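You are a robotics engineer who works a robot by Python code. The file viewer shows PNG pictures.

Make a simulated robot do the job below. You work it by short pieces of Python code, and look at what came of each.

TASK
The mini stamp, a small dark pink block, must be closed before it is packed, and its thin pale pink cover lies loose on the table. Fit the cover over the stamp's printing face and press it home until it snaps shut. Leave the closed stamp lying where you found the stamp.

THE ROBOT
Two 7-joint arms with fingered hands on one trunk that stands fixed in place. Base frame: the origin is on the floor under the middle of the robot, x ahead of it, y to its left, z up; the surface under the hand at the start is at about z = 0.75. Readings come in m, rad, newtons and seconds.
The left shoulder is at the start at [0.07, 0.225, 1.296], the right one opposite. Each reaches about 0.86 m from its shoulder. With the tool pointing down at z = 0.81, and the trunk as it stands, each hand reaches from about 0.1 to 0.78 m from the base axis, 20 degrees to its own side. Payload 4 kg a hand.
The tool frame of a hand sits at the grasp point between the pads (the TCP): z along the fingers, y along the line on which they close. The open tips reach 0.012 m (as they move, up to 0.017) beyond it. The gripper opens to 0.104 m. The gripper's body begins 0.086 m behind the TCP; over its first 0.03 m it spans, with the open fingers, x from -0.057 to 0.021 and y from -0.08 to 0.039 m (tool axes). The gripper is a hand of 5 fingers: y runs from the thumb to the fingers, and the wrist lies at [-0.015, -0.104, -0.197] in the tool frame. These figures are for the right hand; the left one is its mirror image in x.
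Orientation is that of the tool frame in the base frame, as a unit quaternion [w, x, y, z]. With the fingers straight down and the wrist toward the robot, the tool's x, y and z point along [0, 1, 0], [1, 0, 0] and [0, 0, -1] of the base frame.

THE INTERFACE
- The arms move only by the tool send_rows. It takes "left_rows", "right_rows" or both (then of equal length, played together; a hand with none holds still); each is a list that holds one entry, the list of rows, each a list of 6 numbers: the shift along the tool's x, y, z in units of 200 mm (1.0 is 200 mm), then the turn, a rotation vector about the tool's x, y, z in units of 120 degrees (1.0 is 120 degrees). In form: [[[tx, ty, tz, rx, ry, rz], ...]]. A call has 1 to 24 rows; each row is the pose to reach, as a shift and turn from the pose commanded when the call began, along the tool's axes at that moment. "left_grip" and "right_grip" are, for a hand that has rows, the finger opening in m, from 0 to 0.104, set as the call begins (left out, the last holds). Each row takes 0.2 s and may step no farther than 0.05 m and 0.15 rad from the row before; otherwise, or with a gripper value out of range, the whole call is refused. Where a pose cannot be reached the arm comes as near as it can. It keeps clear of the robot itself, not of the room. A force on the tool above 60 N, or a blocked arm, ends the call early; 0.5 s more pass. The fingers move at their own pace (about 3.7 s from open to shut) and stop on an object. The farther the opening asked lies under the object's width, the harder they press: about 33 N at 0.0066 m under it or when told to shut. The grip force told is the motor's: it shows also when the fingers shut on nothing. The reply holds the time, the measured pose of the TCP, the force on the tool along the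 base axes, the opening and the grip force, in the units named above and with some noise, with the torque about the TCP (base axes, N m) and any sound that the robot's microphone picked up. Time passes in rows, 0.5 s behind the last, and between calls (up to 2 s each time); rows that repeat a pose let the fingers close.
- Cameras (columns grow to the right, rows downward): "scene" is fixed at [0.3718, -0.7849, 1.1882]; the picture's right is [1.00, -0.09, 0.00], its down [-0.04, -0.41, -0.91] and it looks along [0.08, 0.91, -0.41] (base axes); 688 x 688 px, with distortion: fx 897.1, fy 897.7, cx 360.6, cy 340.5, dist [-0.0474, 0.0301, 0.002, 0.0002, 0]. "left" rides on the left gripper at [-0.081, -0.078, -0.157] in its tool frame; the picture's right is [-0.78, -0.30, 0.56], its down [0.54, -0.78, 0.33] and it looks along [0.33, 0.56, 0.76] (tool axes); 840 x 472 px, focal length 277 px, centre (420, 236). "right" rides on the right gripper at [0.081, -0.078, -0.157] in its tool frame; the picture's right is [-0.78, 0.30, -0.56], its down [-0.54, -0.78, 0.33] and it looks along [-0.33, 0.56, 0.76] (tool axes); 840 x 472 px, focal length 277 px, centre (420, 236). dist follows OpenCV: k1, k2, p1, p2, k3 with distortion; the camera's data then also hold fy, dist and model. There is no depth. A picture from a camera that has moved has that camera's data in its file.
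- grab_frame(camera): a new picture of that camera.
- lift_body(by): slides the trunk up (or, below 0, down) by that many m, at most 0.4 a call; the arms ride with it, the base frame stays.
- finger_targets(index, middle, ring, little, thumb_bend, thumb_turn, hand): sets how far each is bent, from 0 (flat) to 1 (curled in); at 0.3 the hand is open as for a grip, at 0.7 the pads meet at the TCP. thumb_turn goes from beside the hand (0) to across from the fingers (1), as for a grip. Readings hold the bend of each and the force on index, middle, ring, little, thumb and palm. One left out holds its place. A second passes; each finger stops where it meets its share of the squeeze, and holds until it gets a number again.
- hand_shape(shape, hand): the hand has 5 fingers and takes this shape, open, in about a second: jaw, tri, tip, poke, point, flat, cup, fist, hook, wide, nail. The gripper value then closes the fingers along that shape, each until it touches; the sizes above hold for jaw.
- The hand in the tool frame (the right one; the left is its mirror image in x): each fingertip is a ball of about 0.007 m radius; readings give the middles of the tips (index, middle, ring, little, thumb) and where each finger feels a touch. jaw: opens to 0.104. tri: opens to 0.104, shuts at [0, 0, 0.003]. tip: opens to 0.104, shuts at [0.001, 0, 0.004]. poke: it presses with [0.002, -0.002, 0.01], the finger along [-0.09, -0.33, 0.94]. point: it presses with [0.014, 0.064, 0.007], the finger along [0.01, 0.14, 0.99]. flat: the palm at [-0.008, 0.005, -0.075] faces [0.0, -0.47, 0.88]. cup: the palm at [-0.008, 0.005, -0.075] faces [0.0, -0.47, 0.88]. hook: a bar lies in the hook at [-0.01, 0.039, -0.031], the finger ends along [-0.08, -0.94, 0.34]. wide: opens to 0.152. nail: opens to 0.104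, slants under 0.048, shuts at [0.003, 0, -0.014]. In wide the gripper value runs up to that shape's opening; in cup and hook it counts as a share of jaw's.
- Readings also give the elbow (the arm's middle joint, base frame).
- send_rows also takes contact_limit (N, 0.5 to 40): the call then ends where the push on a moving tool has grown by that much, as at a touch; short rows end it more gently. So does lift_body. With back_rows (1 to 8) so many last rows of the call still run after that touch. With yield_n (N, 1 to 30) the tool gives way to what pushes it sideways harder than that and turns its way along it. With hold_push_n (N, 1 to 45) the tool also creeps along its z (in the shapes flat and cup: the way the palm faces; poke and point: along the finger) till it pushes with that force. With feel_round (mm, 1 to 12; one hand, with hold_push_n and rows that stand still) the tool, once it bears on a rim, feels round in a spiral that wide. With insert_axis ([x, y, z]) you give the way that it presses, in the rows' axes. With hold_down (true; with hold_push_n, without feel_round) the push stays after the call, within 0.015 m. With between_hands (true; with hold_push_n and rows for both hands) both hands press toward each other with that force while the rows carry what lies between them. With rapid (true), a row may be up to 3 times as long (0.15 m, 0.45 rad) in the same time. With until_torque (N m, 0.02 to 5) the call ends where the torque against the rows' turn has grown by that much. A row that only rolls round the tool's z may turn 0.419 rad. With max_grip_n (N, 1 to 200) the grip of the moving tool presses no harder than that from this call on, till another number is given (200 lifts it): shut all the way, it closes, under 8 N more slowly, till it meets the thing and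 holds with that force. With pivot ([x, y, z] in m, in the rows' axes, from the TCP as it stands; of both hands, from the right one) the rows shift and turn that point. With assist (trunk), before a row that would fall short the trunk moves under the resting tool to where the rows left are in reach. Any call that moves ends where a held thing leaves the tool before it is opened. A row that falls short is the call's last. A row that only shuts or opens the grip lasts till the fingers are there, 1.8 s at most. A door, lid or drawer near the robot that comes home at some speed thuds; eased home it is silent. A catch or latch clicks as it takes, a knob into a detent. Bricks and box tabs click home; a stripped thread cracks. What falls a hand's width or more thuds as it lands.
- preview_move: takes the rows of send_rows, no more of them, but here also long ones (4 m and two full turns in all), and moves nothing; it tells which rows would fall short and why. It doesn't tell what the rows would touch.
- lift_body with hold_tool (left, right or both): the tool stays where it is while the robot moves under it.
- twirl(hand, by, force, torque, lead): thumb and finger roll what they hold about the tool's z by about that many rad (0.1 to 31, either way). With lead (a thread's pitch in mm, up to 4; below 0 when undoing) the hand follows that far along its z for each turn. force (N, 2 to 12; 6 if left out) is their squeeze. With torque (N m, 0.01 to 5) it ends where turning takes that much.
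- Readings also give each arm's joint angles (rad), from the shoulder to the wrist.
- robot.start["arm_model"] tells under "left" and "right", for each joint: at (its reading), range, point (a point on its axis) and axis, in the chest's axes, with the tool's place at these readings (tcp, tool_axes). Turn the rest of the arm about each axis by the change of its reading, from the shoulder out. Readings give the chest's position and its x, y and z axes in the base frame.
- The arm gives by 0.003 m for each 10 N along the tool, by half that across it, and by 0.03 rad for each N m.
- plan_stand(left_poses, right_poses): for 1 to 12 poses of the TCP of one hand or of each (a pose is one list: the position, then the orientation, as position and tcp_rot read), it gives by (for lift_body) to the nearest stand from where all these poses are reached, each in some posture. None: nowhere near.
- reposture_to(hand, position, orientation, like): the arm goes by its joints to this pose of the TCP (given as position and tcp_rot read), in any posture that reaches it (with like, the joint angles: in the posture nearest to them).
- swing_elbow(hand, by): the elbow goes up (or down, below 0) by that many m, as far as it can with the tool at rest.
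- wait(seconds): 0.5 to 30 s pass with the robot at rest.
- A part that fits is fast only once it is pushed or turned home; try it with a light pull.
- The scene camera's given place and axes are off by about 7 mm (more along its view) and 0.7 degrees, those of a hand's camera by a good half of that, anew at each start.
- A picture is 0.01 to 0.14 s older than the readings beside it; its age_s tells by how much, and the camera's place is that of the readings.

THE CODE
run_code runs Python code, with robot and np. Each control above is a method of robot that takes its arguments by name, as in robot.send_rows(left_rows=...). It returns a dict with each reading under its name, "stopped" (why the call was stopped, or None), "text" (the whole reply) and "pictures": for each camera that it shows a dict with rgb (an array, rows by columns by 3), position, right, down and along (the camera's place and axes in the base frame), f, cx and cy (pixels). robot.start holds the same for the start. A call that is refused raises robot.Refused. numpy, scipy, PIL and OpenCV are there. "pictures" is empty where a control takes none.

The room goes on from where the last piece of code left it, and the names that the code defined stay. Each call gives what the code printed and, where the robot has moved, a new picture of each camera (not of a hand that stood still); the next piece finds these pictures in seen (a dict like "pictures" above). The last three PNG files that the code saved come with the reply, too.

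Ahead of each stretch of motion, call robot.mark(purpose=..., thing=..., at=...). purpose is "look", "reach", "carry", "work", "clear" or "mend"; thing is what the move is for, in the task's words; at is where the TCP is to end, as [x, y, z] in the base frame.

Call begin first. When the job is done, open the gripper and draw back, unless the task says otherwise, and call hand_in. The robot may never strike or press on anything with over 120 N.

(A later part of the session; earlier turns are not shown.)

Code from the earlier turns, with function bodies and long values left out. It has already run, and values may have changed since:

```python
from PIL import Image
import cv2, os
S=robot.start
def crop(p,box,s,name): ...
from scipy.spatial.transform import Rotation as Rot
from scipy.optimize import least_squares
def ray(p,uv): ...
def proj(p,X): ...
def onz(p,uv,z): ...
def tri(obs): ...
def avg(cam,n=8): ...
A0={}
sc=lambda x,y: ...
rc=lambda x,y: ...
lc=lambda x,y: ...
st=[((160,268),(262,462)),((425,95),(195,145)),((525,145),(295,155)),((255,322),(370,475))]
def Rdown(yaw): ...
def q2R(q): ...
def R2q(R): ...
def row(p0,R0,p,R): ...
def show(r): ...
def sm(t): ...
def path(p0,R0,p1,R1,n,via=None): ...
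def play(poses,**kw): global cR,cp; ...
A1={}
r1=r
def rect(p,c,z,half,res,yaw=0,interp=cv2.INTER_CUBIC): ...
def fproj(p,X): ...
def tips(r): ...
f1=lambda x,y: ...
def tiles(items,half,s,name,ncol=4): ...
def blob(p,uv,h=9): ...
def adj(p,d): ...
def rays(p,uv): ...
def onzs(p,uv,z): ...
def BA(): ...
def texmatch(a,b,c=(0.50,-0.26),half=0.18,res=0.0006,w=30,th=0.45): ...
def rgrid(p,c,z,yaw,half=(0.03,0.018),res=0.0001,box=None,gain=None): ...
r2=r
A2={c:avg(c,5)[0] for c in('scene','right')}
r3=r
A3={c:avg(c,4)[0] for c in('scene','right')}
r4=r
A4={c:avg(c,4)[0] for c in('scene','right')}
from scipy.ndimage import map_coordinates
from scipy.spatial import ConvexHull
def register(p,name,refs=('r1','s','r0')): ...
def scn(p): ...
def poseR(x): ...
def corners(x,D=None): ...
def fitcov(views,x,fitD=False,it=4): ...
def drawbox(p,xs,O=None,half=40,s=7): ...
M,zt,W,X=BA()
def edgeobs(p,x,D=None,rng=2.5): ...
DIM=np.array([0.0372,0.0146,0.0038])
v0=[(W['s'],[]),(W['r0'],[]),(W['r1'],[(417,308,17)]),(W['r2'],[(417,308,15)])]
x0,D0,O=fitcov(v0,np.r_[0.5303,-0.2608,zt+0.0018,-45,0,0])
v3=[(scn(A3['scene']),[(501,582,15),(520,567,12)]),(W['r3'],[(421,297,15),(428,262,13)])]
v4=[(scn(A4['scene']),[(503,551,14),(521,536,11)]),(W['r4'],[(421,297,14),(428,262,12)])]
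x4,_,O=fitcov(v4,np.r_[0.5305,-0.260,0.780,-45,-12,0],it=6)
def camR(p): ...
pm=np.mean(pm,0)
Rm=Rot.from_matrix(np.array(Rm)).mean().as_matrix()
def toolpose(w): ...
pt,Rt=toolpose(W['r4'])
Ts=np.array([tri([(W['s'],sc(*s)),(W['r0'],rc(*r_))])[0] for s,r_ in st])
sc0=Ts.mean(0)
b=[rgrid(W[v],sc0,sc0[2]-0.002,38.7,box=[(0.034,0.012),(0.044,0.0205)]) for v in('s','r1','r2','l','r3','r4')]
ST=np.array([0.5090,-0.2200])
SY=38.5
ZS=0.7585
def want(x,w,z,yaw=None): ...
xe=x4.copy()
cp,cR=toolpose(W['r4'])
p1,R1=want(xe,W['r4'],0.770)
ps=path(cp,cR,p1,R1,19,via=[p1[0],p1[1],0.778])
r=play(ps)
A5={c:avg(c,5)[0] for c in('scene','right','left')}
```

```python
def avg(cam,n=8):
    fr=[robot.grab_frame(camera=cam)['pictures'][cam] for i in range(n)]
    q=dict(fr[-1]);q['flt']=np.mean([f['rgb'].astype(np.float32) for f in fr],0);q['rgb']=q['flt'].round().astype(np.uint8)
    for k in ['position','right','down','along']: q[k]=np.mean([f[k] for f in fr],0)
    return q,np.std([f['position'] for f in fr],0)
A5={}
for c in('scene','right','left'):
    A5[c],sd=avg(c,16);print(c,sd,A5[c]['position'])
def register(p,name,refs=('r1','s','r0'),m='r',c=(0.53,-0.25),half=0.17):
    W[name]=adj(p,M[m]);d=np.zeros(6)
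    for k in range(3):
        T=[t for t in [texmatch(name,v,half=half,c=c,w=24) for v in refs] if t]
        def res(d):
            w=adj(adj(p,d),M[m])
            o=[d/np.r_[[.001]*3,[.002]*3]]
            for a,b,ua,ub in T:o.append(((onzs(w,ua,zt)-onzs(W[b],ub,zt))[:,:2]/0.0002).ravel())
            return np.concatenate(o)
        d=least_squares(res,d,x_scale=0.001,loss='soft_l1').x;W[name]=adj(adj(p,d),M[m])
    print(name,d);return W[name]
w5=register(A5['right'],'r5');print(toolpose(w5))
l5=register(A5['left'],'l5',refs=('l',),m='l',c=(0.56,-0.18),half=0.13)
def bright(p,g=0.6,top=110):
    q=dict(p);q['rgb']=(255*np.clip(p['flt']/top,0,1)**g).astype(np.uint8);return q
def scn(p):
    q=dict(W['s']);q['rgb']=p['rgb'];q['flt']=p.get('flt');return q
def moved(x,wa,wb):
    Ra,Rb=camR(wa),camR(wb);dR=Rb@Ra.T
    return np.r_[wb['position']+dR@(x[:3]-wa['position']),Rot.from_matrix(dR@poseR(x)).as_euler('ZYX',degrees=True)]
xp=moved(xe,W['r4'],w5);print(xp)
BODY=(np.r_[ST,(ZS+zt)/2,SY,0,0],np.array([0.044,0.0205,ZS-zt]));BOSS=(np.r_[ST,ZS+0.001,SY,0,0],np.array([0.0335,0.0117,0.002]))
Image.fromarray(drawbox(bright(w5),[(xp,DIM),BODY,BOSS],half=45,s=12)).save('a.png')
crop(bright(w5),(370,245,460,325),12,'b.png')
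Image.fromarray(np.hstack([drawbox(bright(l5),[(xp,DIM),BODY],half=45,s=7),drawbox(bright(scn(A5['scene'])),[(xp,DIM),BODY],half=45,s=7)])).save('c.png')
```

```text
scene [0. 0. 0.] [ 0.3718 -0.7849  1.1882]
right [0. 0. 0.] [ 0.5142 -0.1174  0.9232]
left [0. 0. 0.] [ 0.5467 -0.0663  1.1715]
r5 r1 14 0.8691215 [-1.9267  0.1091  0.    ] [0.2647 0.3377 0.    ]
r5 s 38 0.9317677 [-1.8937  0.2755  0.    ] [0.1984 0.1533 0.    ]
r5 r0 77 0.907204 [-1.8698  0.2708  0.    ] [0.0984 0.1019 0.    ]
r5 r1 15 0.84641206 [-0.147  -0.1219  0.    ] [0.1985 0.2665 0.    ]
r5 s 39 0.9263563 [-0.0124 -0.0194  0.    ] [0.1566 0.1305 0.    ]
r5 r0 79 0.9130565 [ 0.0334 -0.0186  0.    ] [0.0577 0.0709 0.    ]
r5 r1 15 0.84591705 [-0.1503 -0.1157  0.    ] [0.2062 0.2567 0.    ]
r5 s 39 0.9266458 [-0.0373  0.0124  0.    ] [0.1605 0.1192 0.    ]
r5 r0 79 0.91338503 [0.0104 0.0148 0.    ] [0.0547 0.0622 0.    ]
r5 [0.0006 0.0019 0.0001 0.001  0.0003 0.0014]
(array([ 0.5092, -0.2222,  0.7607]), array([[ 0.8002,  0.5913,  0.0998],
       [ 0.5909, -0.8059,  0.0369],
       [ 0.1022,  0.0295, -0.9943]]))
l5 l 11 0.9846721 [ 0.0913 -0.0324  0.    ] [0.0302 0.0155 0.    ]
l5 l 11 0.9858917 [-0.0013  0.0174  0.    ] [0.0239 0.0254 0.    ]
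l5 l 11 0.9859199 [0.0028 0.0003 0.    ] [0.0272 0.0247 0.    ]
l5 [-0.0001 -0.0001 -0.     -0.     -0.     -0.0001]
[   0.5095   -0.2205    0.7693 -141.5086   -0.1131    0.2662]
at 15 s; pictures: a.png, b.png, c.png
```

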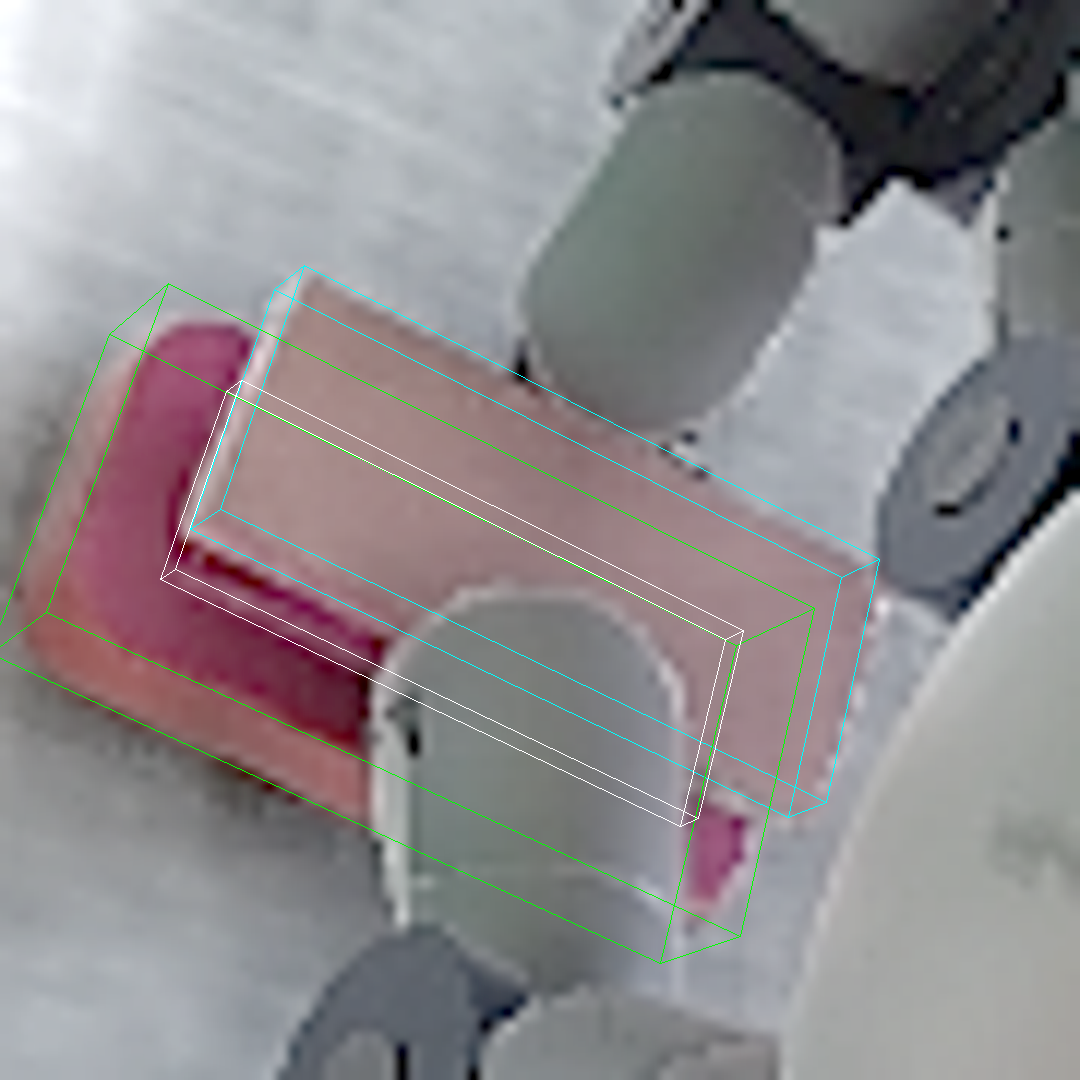

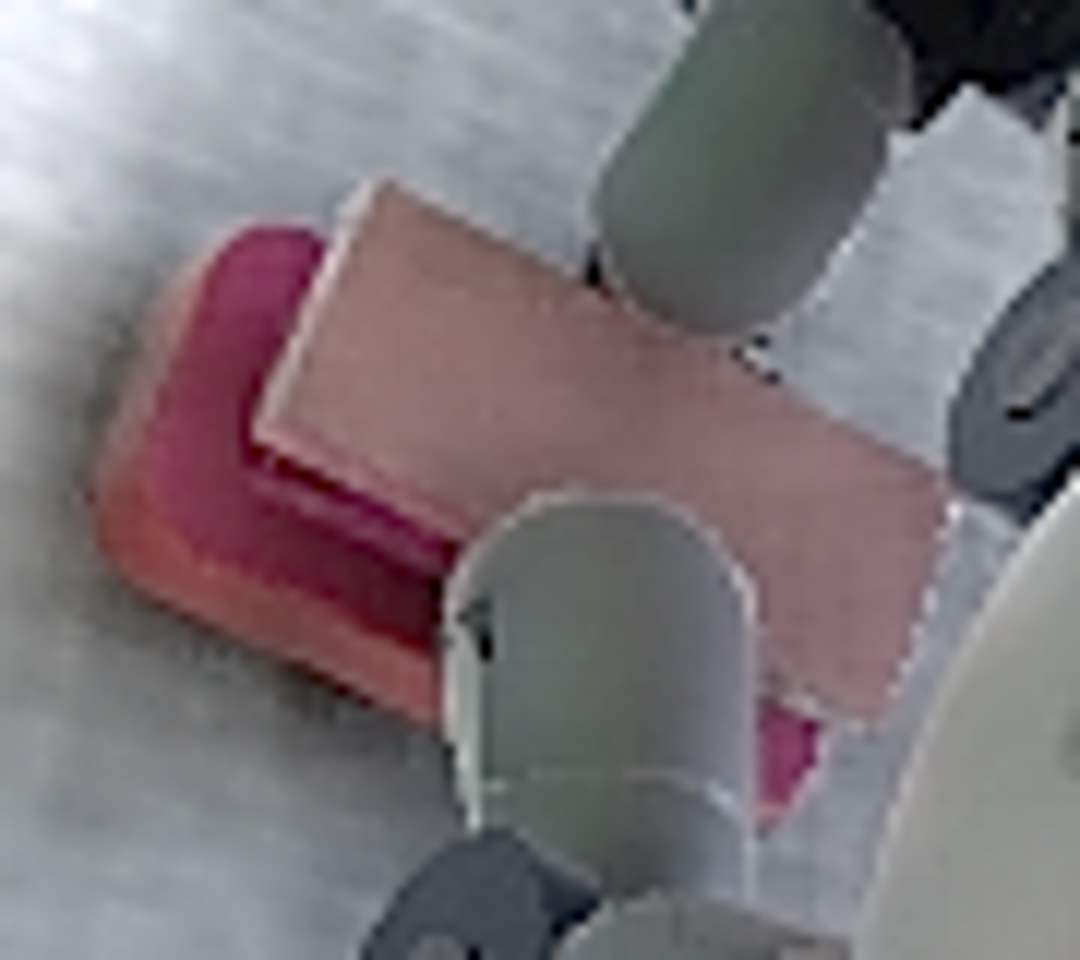

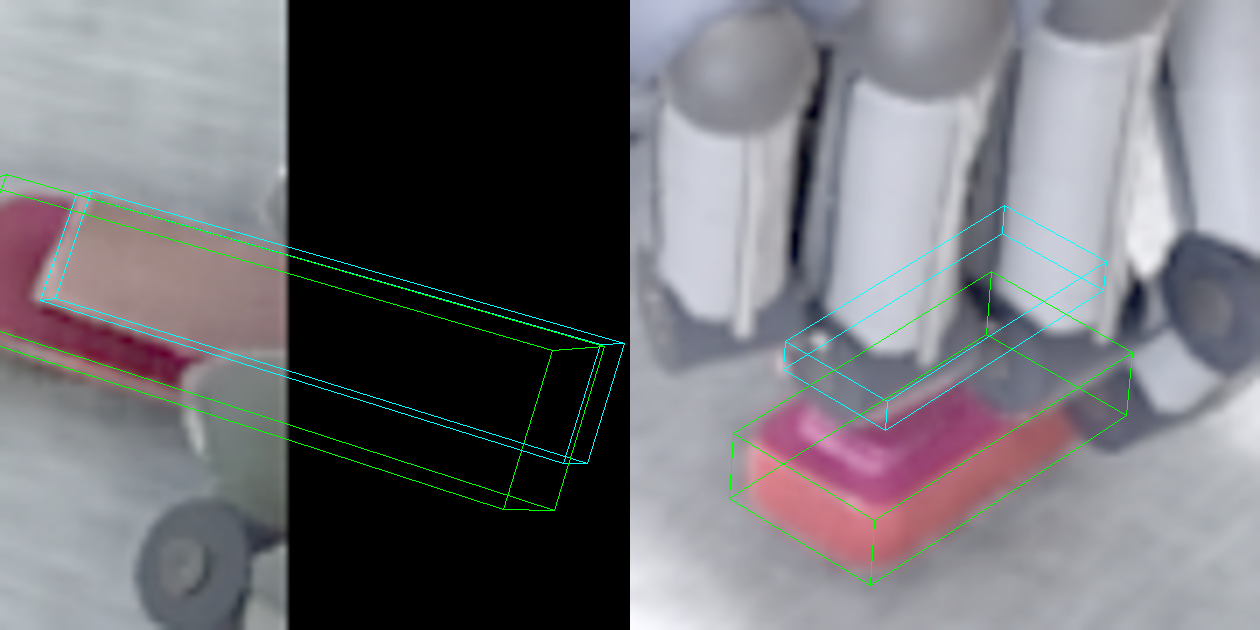

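```python
def fl(p):
    q=dict(p);q['rgb']=p['flt']*1.8;return q
v5=[(fl(l5),[(835,355,14),(845,335,8)]),(fl(w5),[(421,297,15),(428,262,13)])]
x5,_,O=fitcov(v5,xp,it=5)
Image.fromarray(np.hstack([drawbox(bright(p),[(x5,DIM)],O[i],half=45) for i,p in enumerate((l5,w5))])).save('a.png')
b=[rgrid(bright(p),ST,z,SY,box=[(0.0372,0.0147)]) for z in (0.7712,0.7674) for p in (w5,l5,scn(A5['scene']))]
Image.fromarray(np.hstack([np.vstack(b[:3]),np.vstack(b[3:])])).save('b.png')
b=[rgrid(bright(p),ST,z,SY,box=[(0.0335,0.0117),(0.044,0.0205)]) for z in (ZS,) for p in (w5,l5,scn(A5['scene']))]
Image.fromarray(np.vstack(b)).save('c.png')
```

```text
fit [   0.5093   -0.2193    0.77   -143.7776   -2.2329    4.0817] [0.0372 0.0146 0.0038] rms 0.30088819712462156 [65, 87] sd [0.0001 0.0002 0.0003 0.3151 0.5982 1.821 ]
at 15 s; pictures: a.png, b.png, c.png
```

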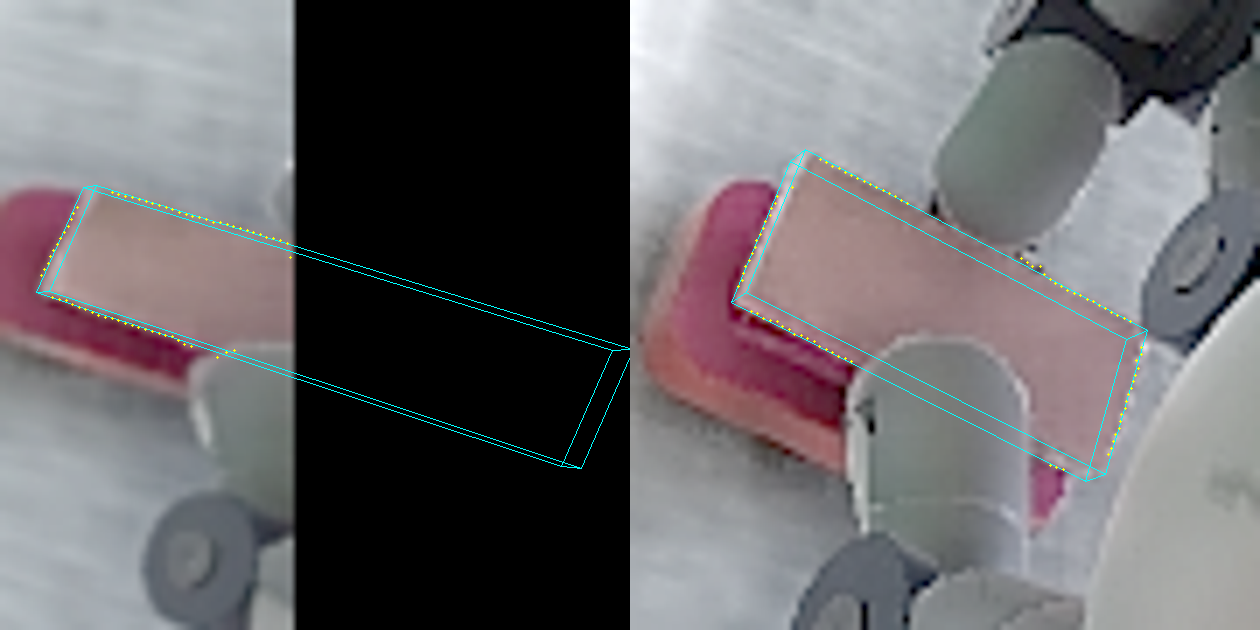

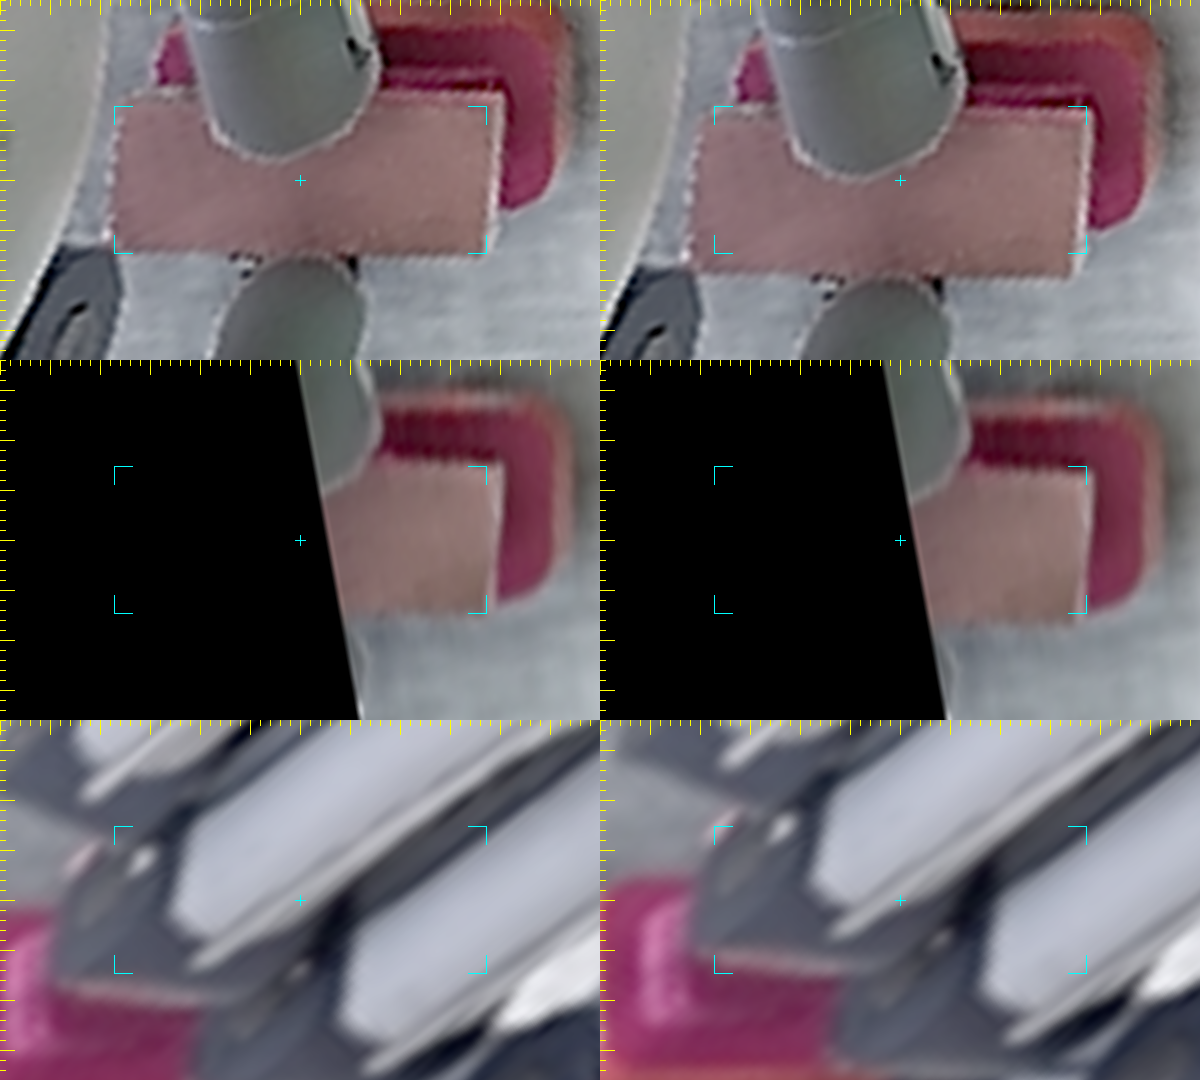

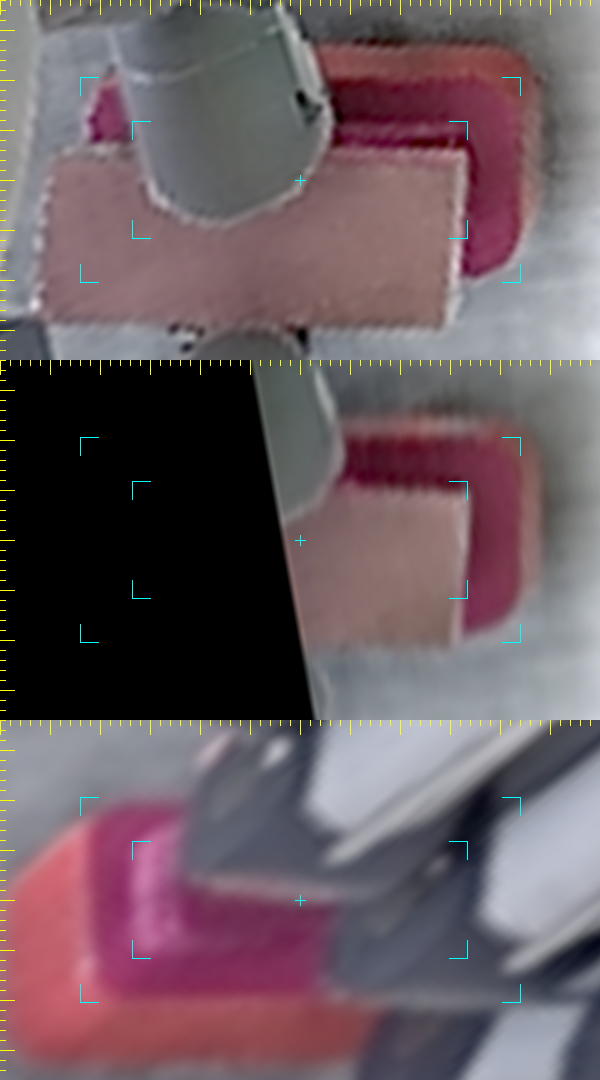

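```python
RS=Rot.from_euler('Z',SY,degrees=True).as_matrix()
xe5=np.r_[np.r_[ST,0.7695]+RS@np.array([0.00035,0.00035,0]),SY-180-1.6,-1.5,2.0]
cp,cR=toolpose(w5)
p1,R1=want(xe5,w5,0.7638);print(cp,p1)
robot.mark(purpose='carry',thing='cover',at=[float(p1[0]),float(p1[1]),0.752])
r=play(path(cp,cR,p1,R1,4));show(r);r6=r
def look(tag,xprev,wprev):
    import io,contextlib
    A={c:avg(c,12)[0] for c in('scene','right','left')}
    with contextlib.redirect_stdout(io.StringIO()):
        w=register(A['right'],'r'+tag,refs=('s','r0','r5'))
        l=register(A['left'],'l'+tag,refs=('l',),m='l',c=(0.56,-0.18),half=0.13)
    xp=moved(xprev,wprev,w);print('tool',toolpose(w)[0]);print('pred',xp,RS.T@(xp[:3]-np.r_[ST,0])*1000)
    return w,l,scn(A['scene']),xp
def views(w,l,s,zc):
    b=[rgrid(bright(p),ST,z,SY,box=[bx]) for z,bx in ((zc+0.0019,(0.0372,0.0147)),(ZS,(0.044,0.0205))) for p in (w,l,s)]
    Image.fromarray(np.hstack([np.vstack(b[:3]),np.vstack(b[3:])])).save('b.png')
w6,l6,s6,xp6=look('6',xe5,w5)
x6,_,O=fitcov([(fl(l6),[(831,357,14),(845,335,8)]),(fl(w6),[(421,297,15),(428,262,13)])],xp6,it=5);print(RS.T@(x6[:3]-np.r_[ST,0])*1000)
Image.fromarray(np.hstack([drawbox(bright(p),[(xp6,DIM)],half=45) for i,p in enumerate((s6,w6))])).save('a.png')
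views(w6,l6,s6,xp6[2])
```

```text
[ 0.5092 -0.2222  0.7607] [ 0.5092 -0.2223  0.7548]
stopped: None
clock 15.9
right_position [0.5106, -0.2237, 0.7566]
right_tcp_rot [-0.024, 0.944, 0.322, 0.062]
right_ft_force [0.6, 1.2, -0.3]
right_ft_torque [0.01, -0.01, -0.01]
right_gripper_width 0.01
right_gripper_force 5.3
right_shape nail
right_bend [0.74, 1.0, 1.0, 1.0, 0.5, 1.0]
right_finger forces [4.5, 0.1, 0.0, 0.0, 4.7, 0.0]
right_fingertips [[0.0029, 0.0117, -0.0141], [-0.0087, -0.0035, -0.0569], [-0.0249, -0.0054, -0.0639], [-0.0359, -0.0059, -0.0688], [0.0018, -0.0141, -0.0149]]
right_touch [[-0.0009, 0.0056, -0.0088], None, None, None, [0.0, -0.009, -0.0085]]
right_joint angles [0.133, 0.223, -0.45, 1.522, -0.356, -1.307, 1.475]
right_elbow [0.1304, -0.2934, 0.9758]
["right joints allow a turn about the tool's z of: [2.269, -1.571]"]
tool [ 0.5095 -0.2227  0.7563]
pred [   0.5092   -0.2204    0.7653 -141.597     0.3178    0.0555] [ -0.097   -0.4726 765.2987]
fit [   0.5095   -0.221     0.7646 -142.3963   -0.7744    3.2854] [0.0372 0.0146 0.0038] rms 0.5393359501485603 [66, 89] sd [0.0001 0.0002 0.0004 0.3415 0.6974 1.8354]
[ -0.2202  -1.0563 764.6279]
at 16 s; pictures: scene, right, a.png, b.png
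```

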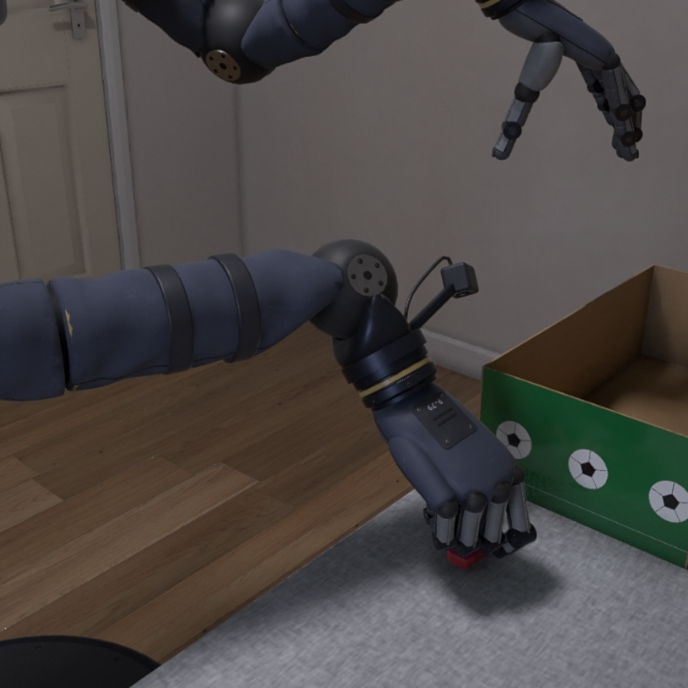

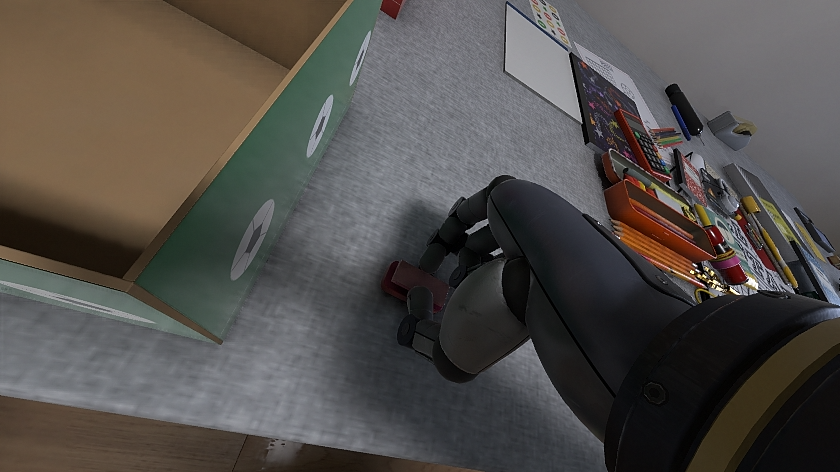

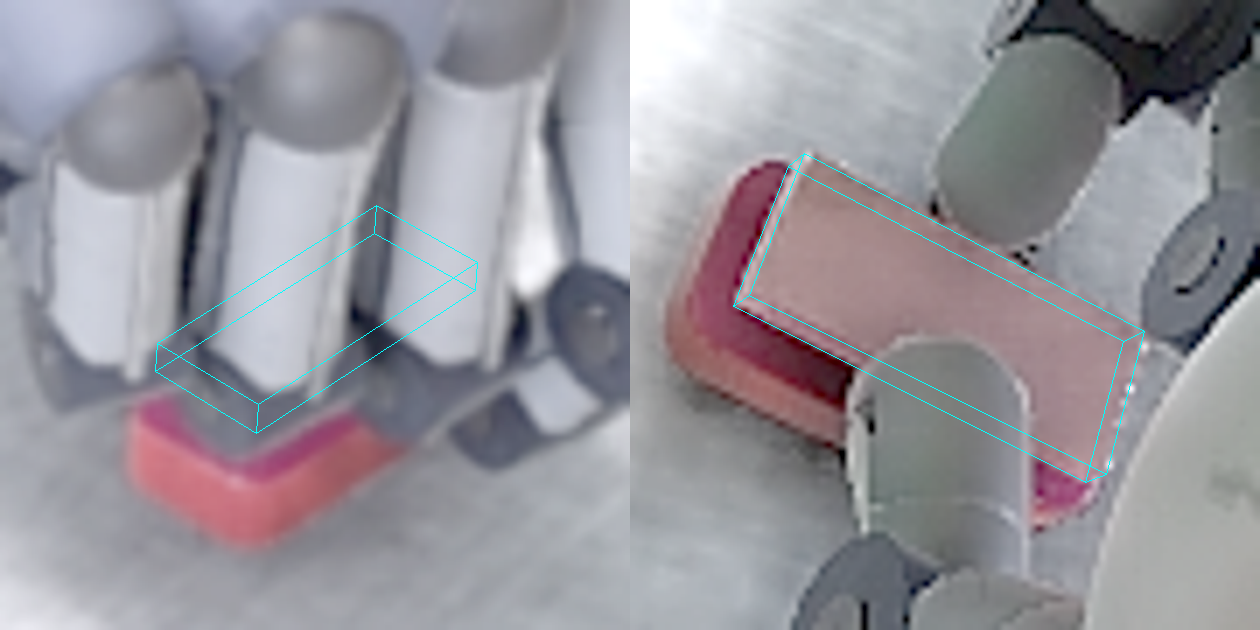

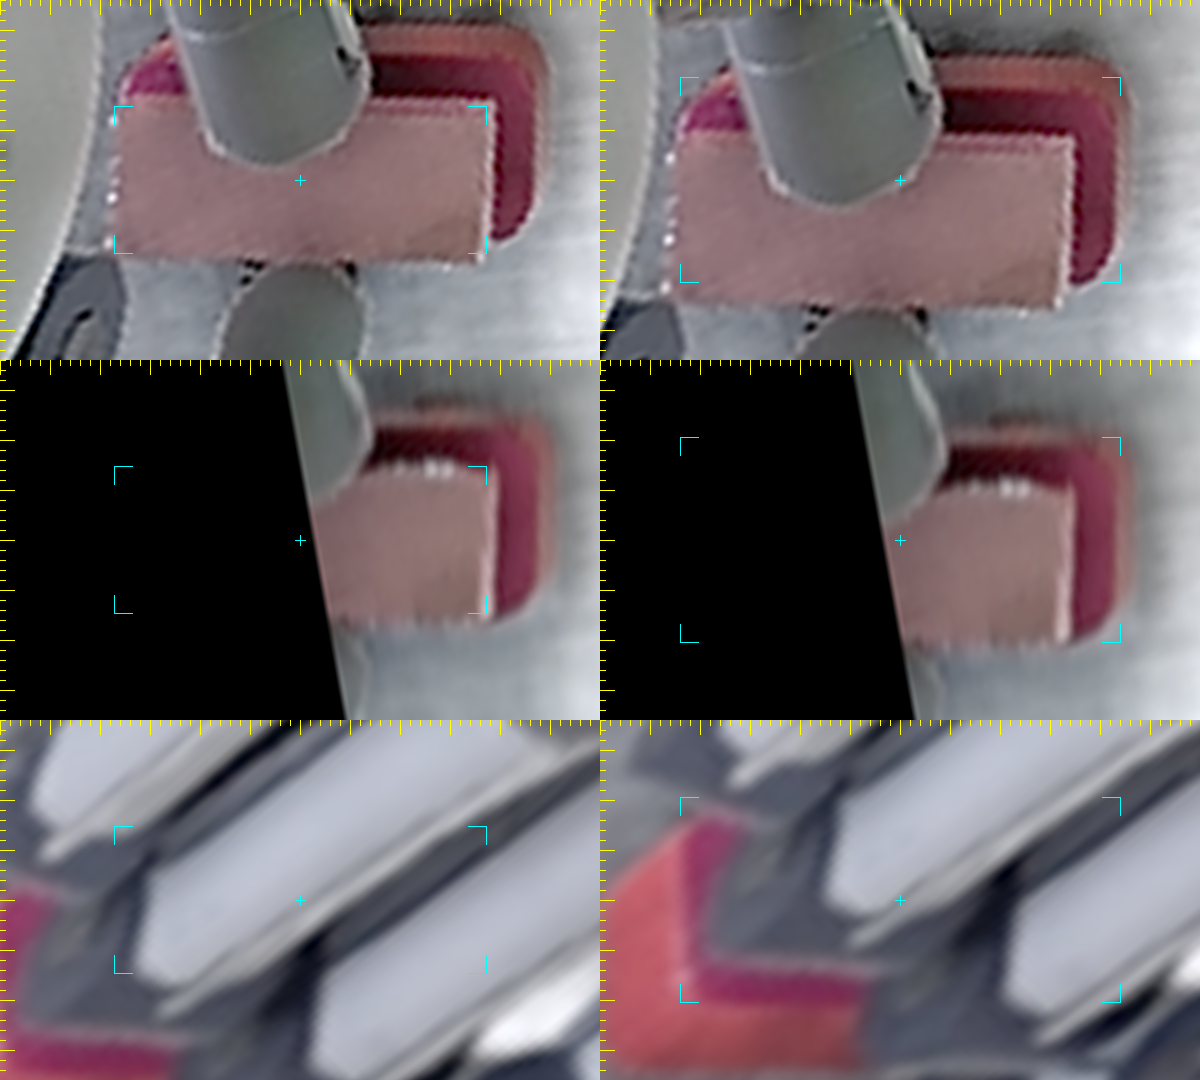

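```python
s5=scn(A5['scene'])
def cr(p,box,s,top=130):
    a=p['flt'] if p.get('flt') is not None else p['rgb'].astype(np.float32)
    a=cv2.resize(a[box[1]:box[3],box[0]:box[2]],None,fx=s,fy=s,interpolation=cv2.INTER_CUBIC)
    a=(255*np.clip(a/top,0,1)**0.65).astype(np.uint8)
    for x in range(box[0],box[2]):
        for y in range(box[1],box[3]):
            if x%5==0 and y%5==0: cv2.circle(a,((x-box[0])*s,(y-box[1])*s),1,(0,255,255),-1)
    return a
Image.fromarray(np.vstack([np.hstack([cr(p,(440,535,480,575),10) for p in (W['s'],s5,s6)]),np.hstack([cr(p,(785,305,825,345),10) for p in (W['l'],l5,l6)])])).save('a.png')
b=[rgrid(bright(p),ST,zt+0.0005,SY,box=[(0.044,0.0205)]) for p in (w5,l5,s5,w6,l6,s6)]
Image.fromarray(np.hstack([np.vstack(b[:3]),np.vstack(b[3:])])).save('b.png')
print(r6['text'])
```

```text
clock: 15.9
left_position: [0.6261, 0.0144, 1.0126]
left_tcp_rot: [0.0, 0.706, 0.708, -0.001]
left_ft_force: [0.6, -0.1, -0.6]
left_ft_torque: [0.02, 0.0, 0.0]
left_gripper_width: 0.1036
left_gripper_force: 0.1
left_shape: jaw
left_bend: [0.3, 0.3, 0.3, 0.3, 0.3, 0.97]
left_finger forces: [0.0, 0.1, 0.0, 0.0, 0.0, 0.0]
left_fingertips: [[-0.0059, 0.0577, 0.0026], [0.0105, 0.0591, 0.004], [0.0284, 0.0599, 0.0004], [0.0424, 0.0566, -0.0188], [-0.0003, -0.0589, 0.0017]]
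left_joint angles: [0.84, 0.08, -0.761, 1.484, 0.19, -1.573, 0.745]
left_elbow: [0.3245, 0.2398, 1.0899]
right_position: [0.5106, -0.2237, 0.7566]
right_tcp_rot: [-0.024, 0.944, 0.322, 0.062]
right_ft_force: [0.6, 1.2, -0.3]
right_ft_torque: [0.01, -0.01, -0.01]
right_gripper_width: 0.01
right_gripper_force: 5.3
right_shape: nail
right_bend: [0.74, 1.0, 1.0, 1.0, 0.5, 1.0]
right_finger forces: [4.5, 0.1, 0.0, 0.0, 4.7, 0.0]
right_fingertips: [[0.0029, 0.0117, -0.0141], [-0.0087, -0.0035, -0.0569], [-0.0249, -0.0054, -0.0639], [-0.0359, -0.0059, -0.0688], [0.0018, -0.0141, -0.0149]]
right_touch: [[-0.0009, 0.0056, -0.0088], -, -, -, [0.0, -0.009, -0.0085]]
right_joint angles: [0.133, 0.223, -0.45, 1.522, -0.356, -1.307, 1.475]
right_elbow: [0.1304, -0.2934, 0.9758]
right joints allow a turn about the tool's z of: [2.269, -1.571]
trunk travel left (down, up): [-0.791, 0.149]
chest position: [-0.0002, -0.0001, 1.2953]
chest axes: [[1.0, 0.0, -0.0001], [0.0, 1.0, 0.0], [0.0001, 0.0, 1.0]]
at 16 s; pictures: a.png, b.png
```

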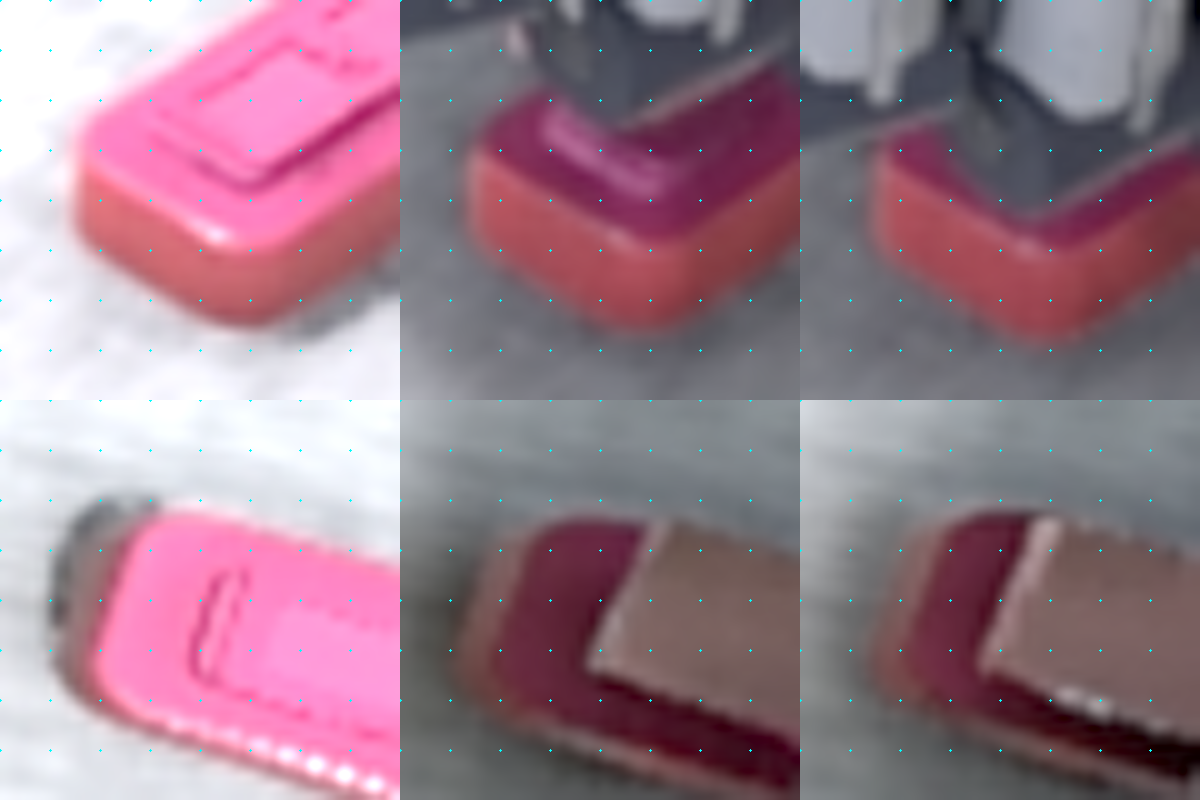

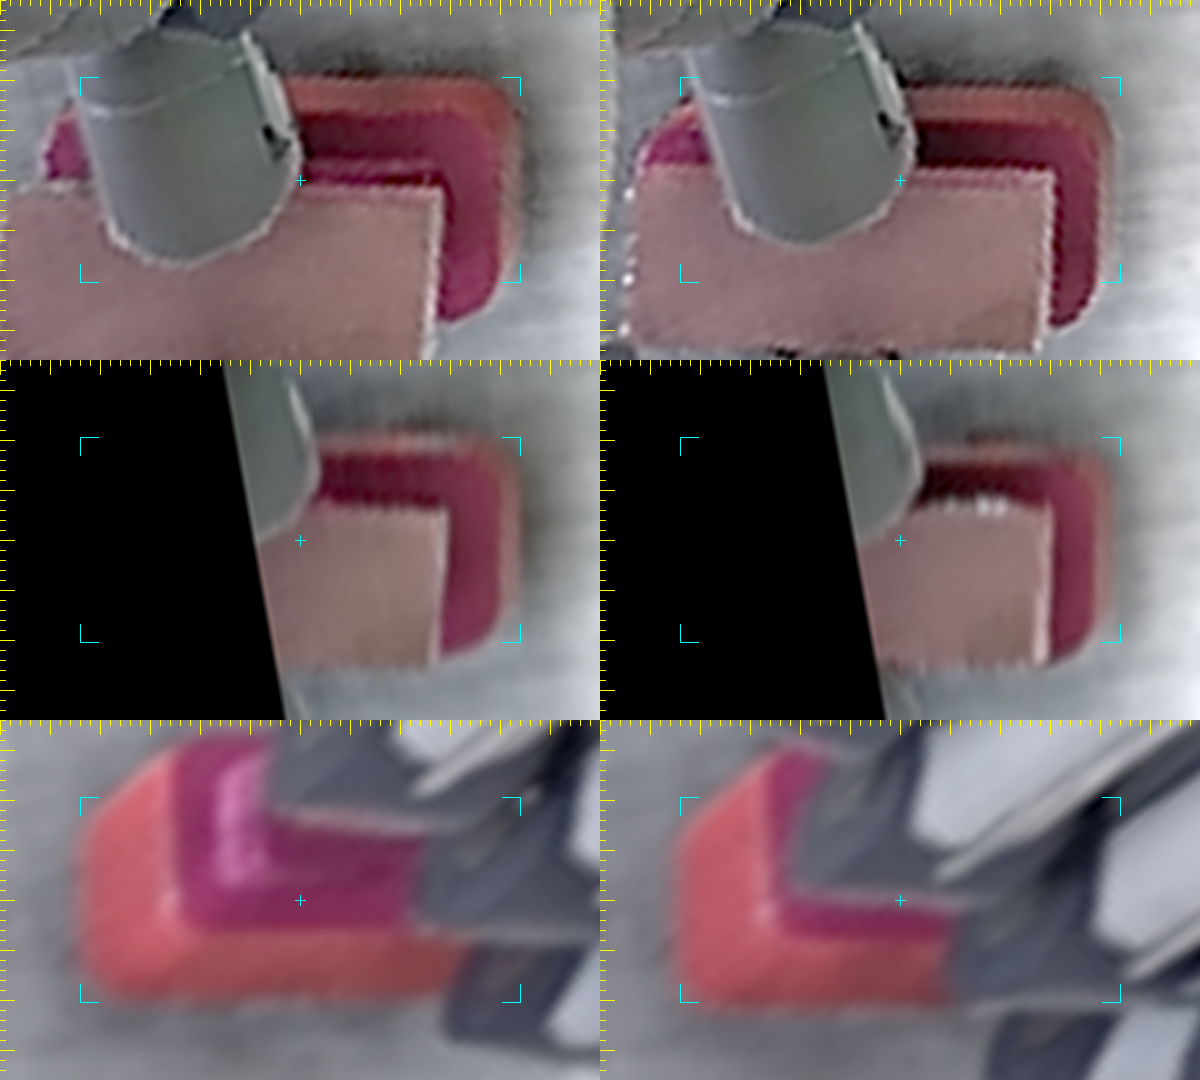

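```python
ST0=ST.copy();ST=ST0+(RS@np.array([-0.0007,-0.0009,0]))[:2]
cp,cR=toolpose(w6)
sh=RS@np.array([-0.0003,-0.0001,0])
R1=Rot.from_euler('Z',0.3,degrees=True).as_matrix()@cR
ps=[(cp+sh+[0,0,-0.0008*i],R1) for i in range(1,10)]
robot.mark(purpose='work',thing='cover',at=[float(cp[0]),float(cp[1]),0.751])
r=play(ps,contact_limit=3);show(r);r7=r
w7,l7,s7,xp7=look('7',xp6,w6)
x7,_,O=fitcov([(fl(l7),[(829,357,14),(845,335,8)]),(fl(w7),[(421,297,15),(428,262,13)])],xp7,it=5);print(RS.T@(x7[:3]-np.r_[ST,0])*1000)
Image.fromarray(np.hstack([drawbox(bright(p),[(xp7,DIM)],half=45) for i,p in enumerate((s7,w7))])).save('a.png')
views(w7,l7,s7,xp7[2])
crop(bright(w7),(370,245,460,325),12,'c.png')
```

```text
stopped: stopped in row 4 (right hand): the force on the tool changed by as much as was asked; the commanded pose now lies on the row's line, as far along as the tool got
clock 17.3
right_position [0.5105, -0.222, 0.7543]
right_tcp_rot [-0.025, 0.943, 0.326, 0.063]
right_ft_force [0.9, -0.1, 1.7]
right_ft_torque [0.0, 0.02, -0.01]
right_gripper_width 0.0103
right_gripper_force 4.7
right_shape nail
right_bend [0.74, 1.0, 1.0, 1.0, 0.5, 1.0]
right_finger forces [5.5, 0.0, 0.0, 0.1, 6.0, 0.0]
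right_fingertips [[0.0029, 0.0117, -0.0141], [-0.0087, -0.0035, -0.0569], [-0.0249, -0.0054, -0.0639], [-0.0359, -0.0059, -0.0688], [0.0018, -0.0141, -0.0149]]
right_touch [[-0.0008, 0.005, -0.0088], None, None, None, [0.0005, -0.009, -0.008]]
right_joint angles [0.129, 0.225, -0.45, 1.52, -0.354, -1.297, 1.471]
right_elbow [0.129, -0.2896, 0.9788]
["right joints allow a turn about the tool's z of: [2.269, -1.571]", "stopped in row 4 (right hand): the force on the tool changed by as much as was asked; the commanded pose now lies on the row's line, as far along as the tool got"]
tool [ 0.5086 -0.2226  0.7545]
pred [   0.5084   -0.2203    0.7635 -141.1018    0.3509    0.0399] [  0.0463   1.0826 763.4851]
fit [   0.5088   -0.2224    0.7602 -144.2984   -7.074     2.9828] [0.0372 0.0146 0.0038] rms 0.8883237323620412 [69, 88] sd [0.0001 0.0002 0.0004 0.548  1.1665 2.4893]
[ -0.9468  -0.8137 760.2074]
at 24 s; pictures: scene, a.png, b.png, c.png
```

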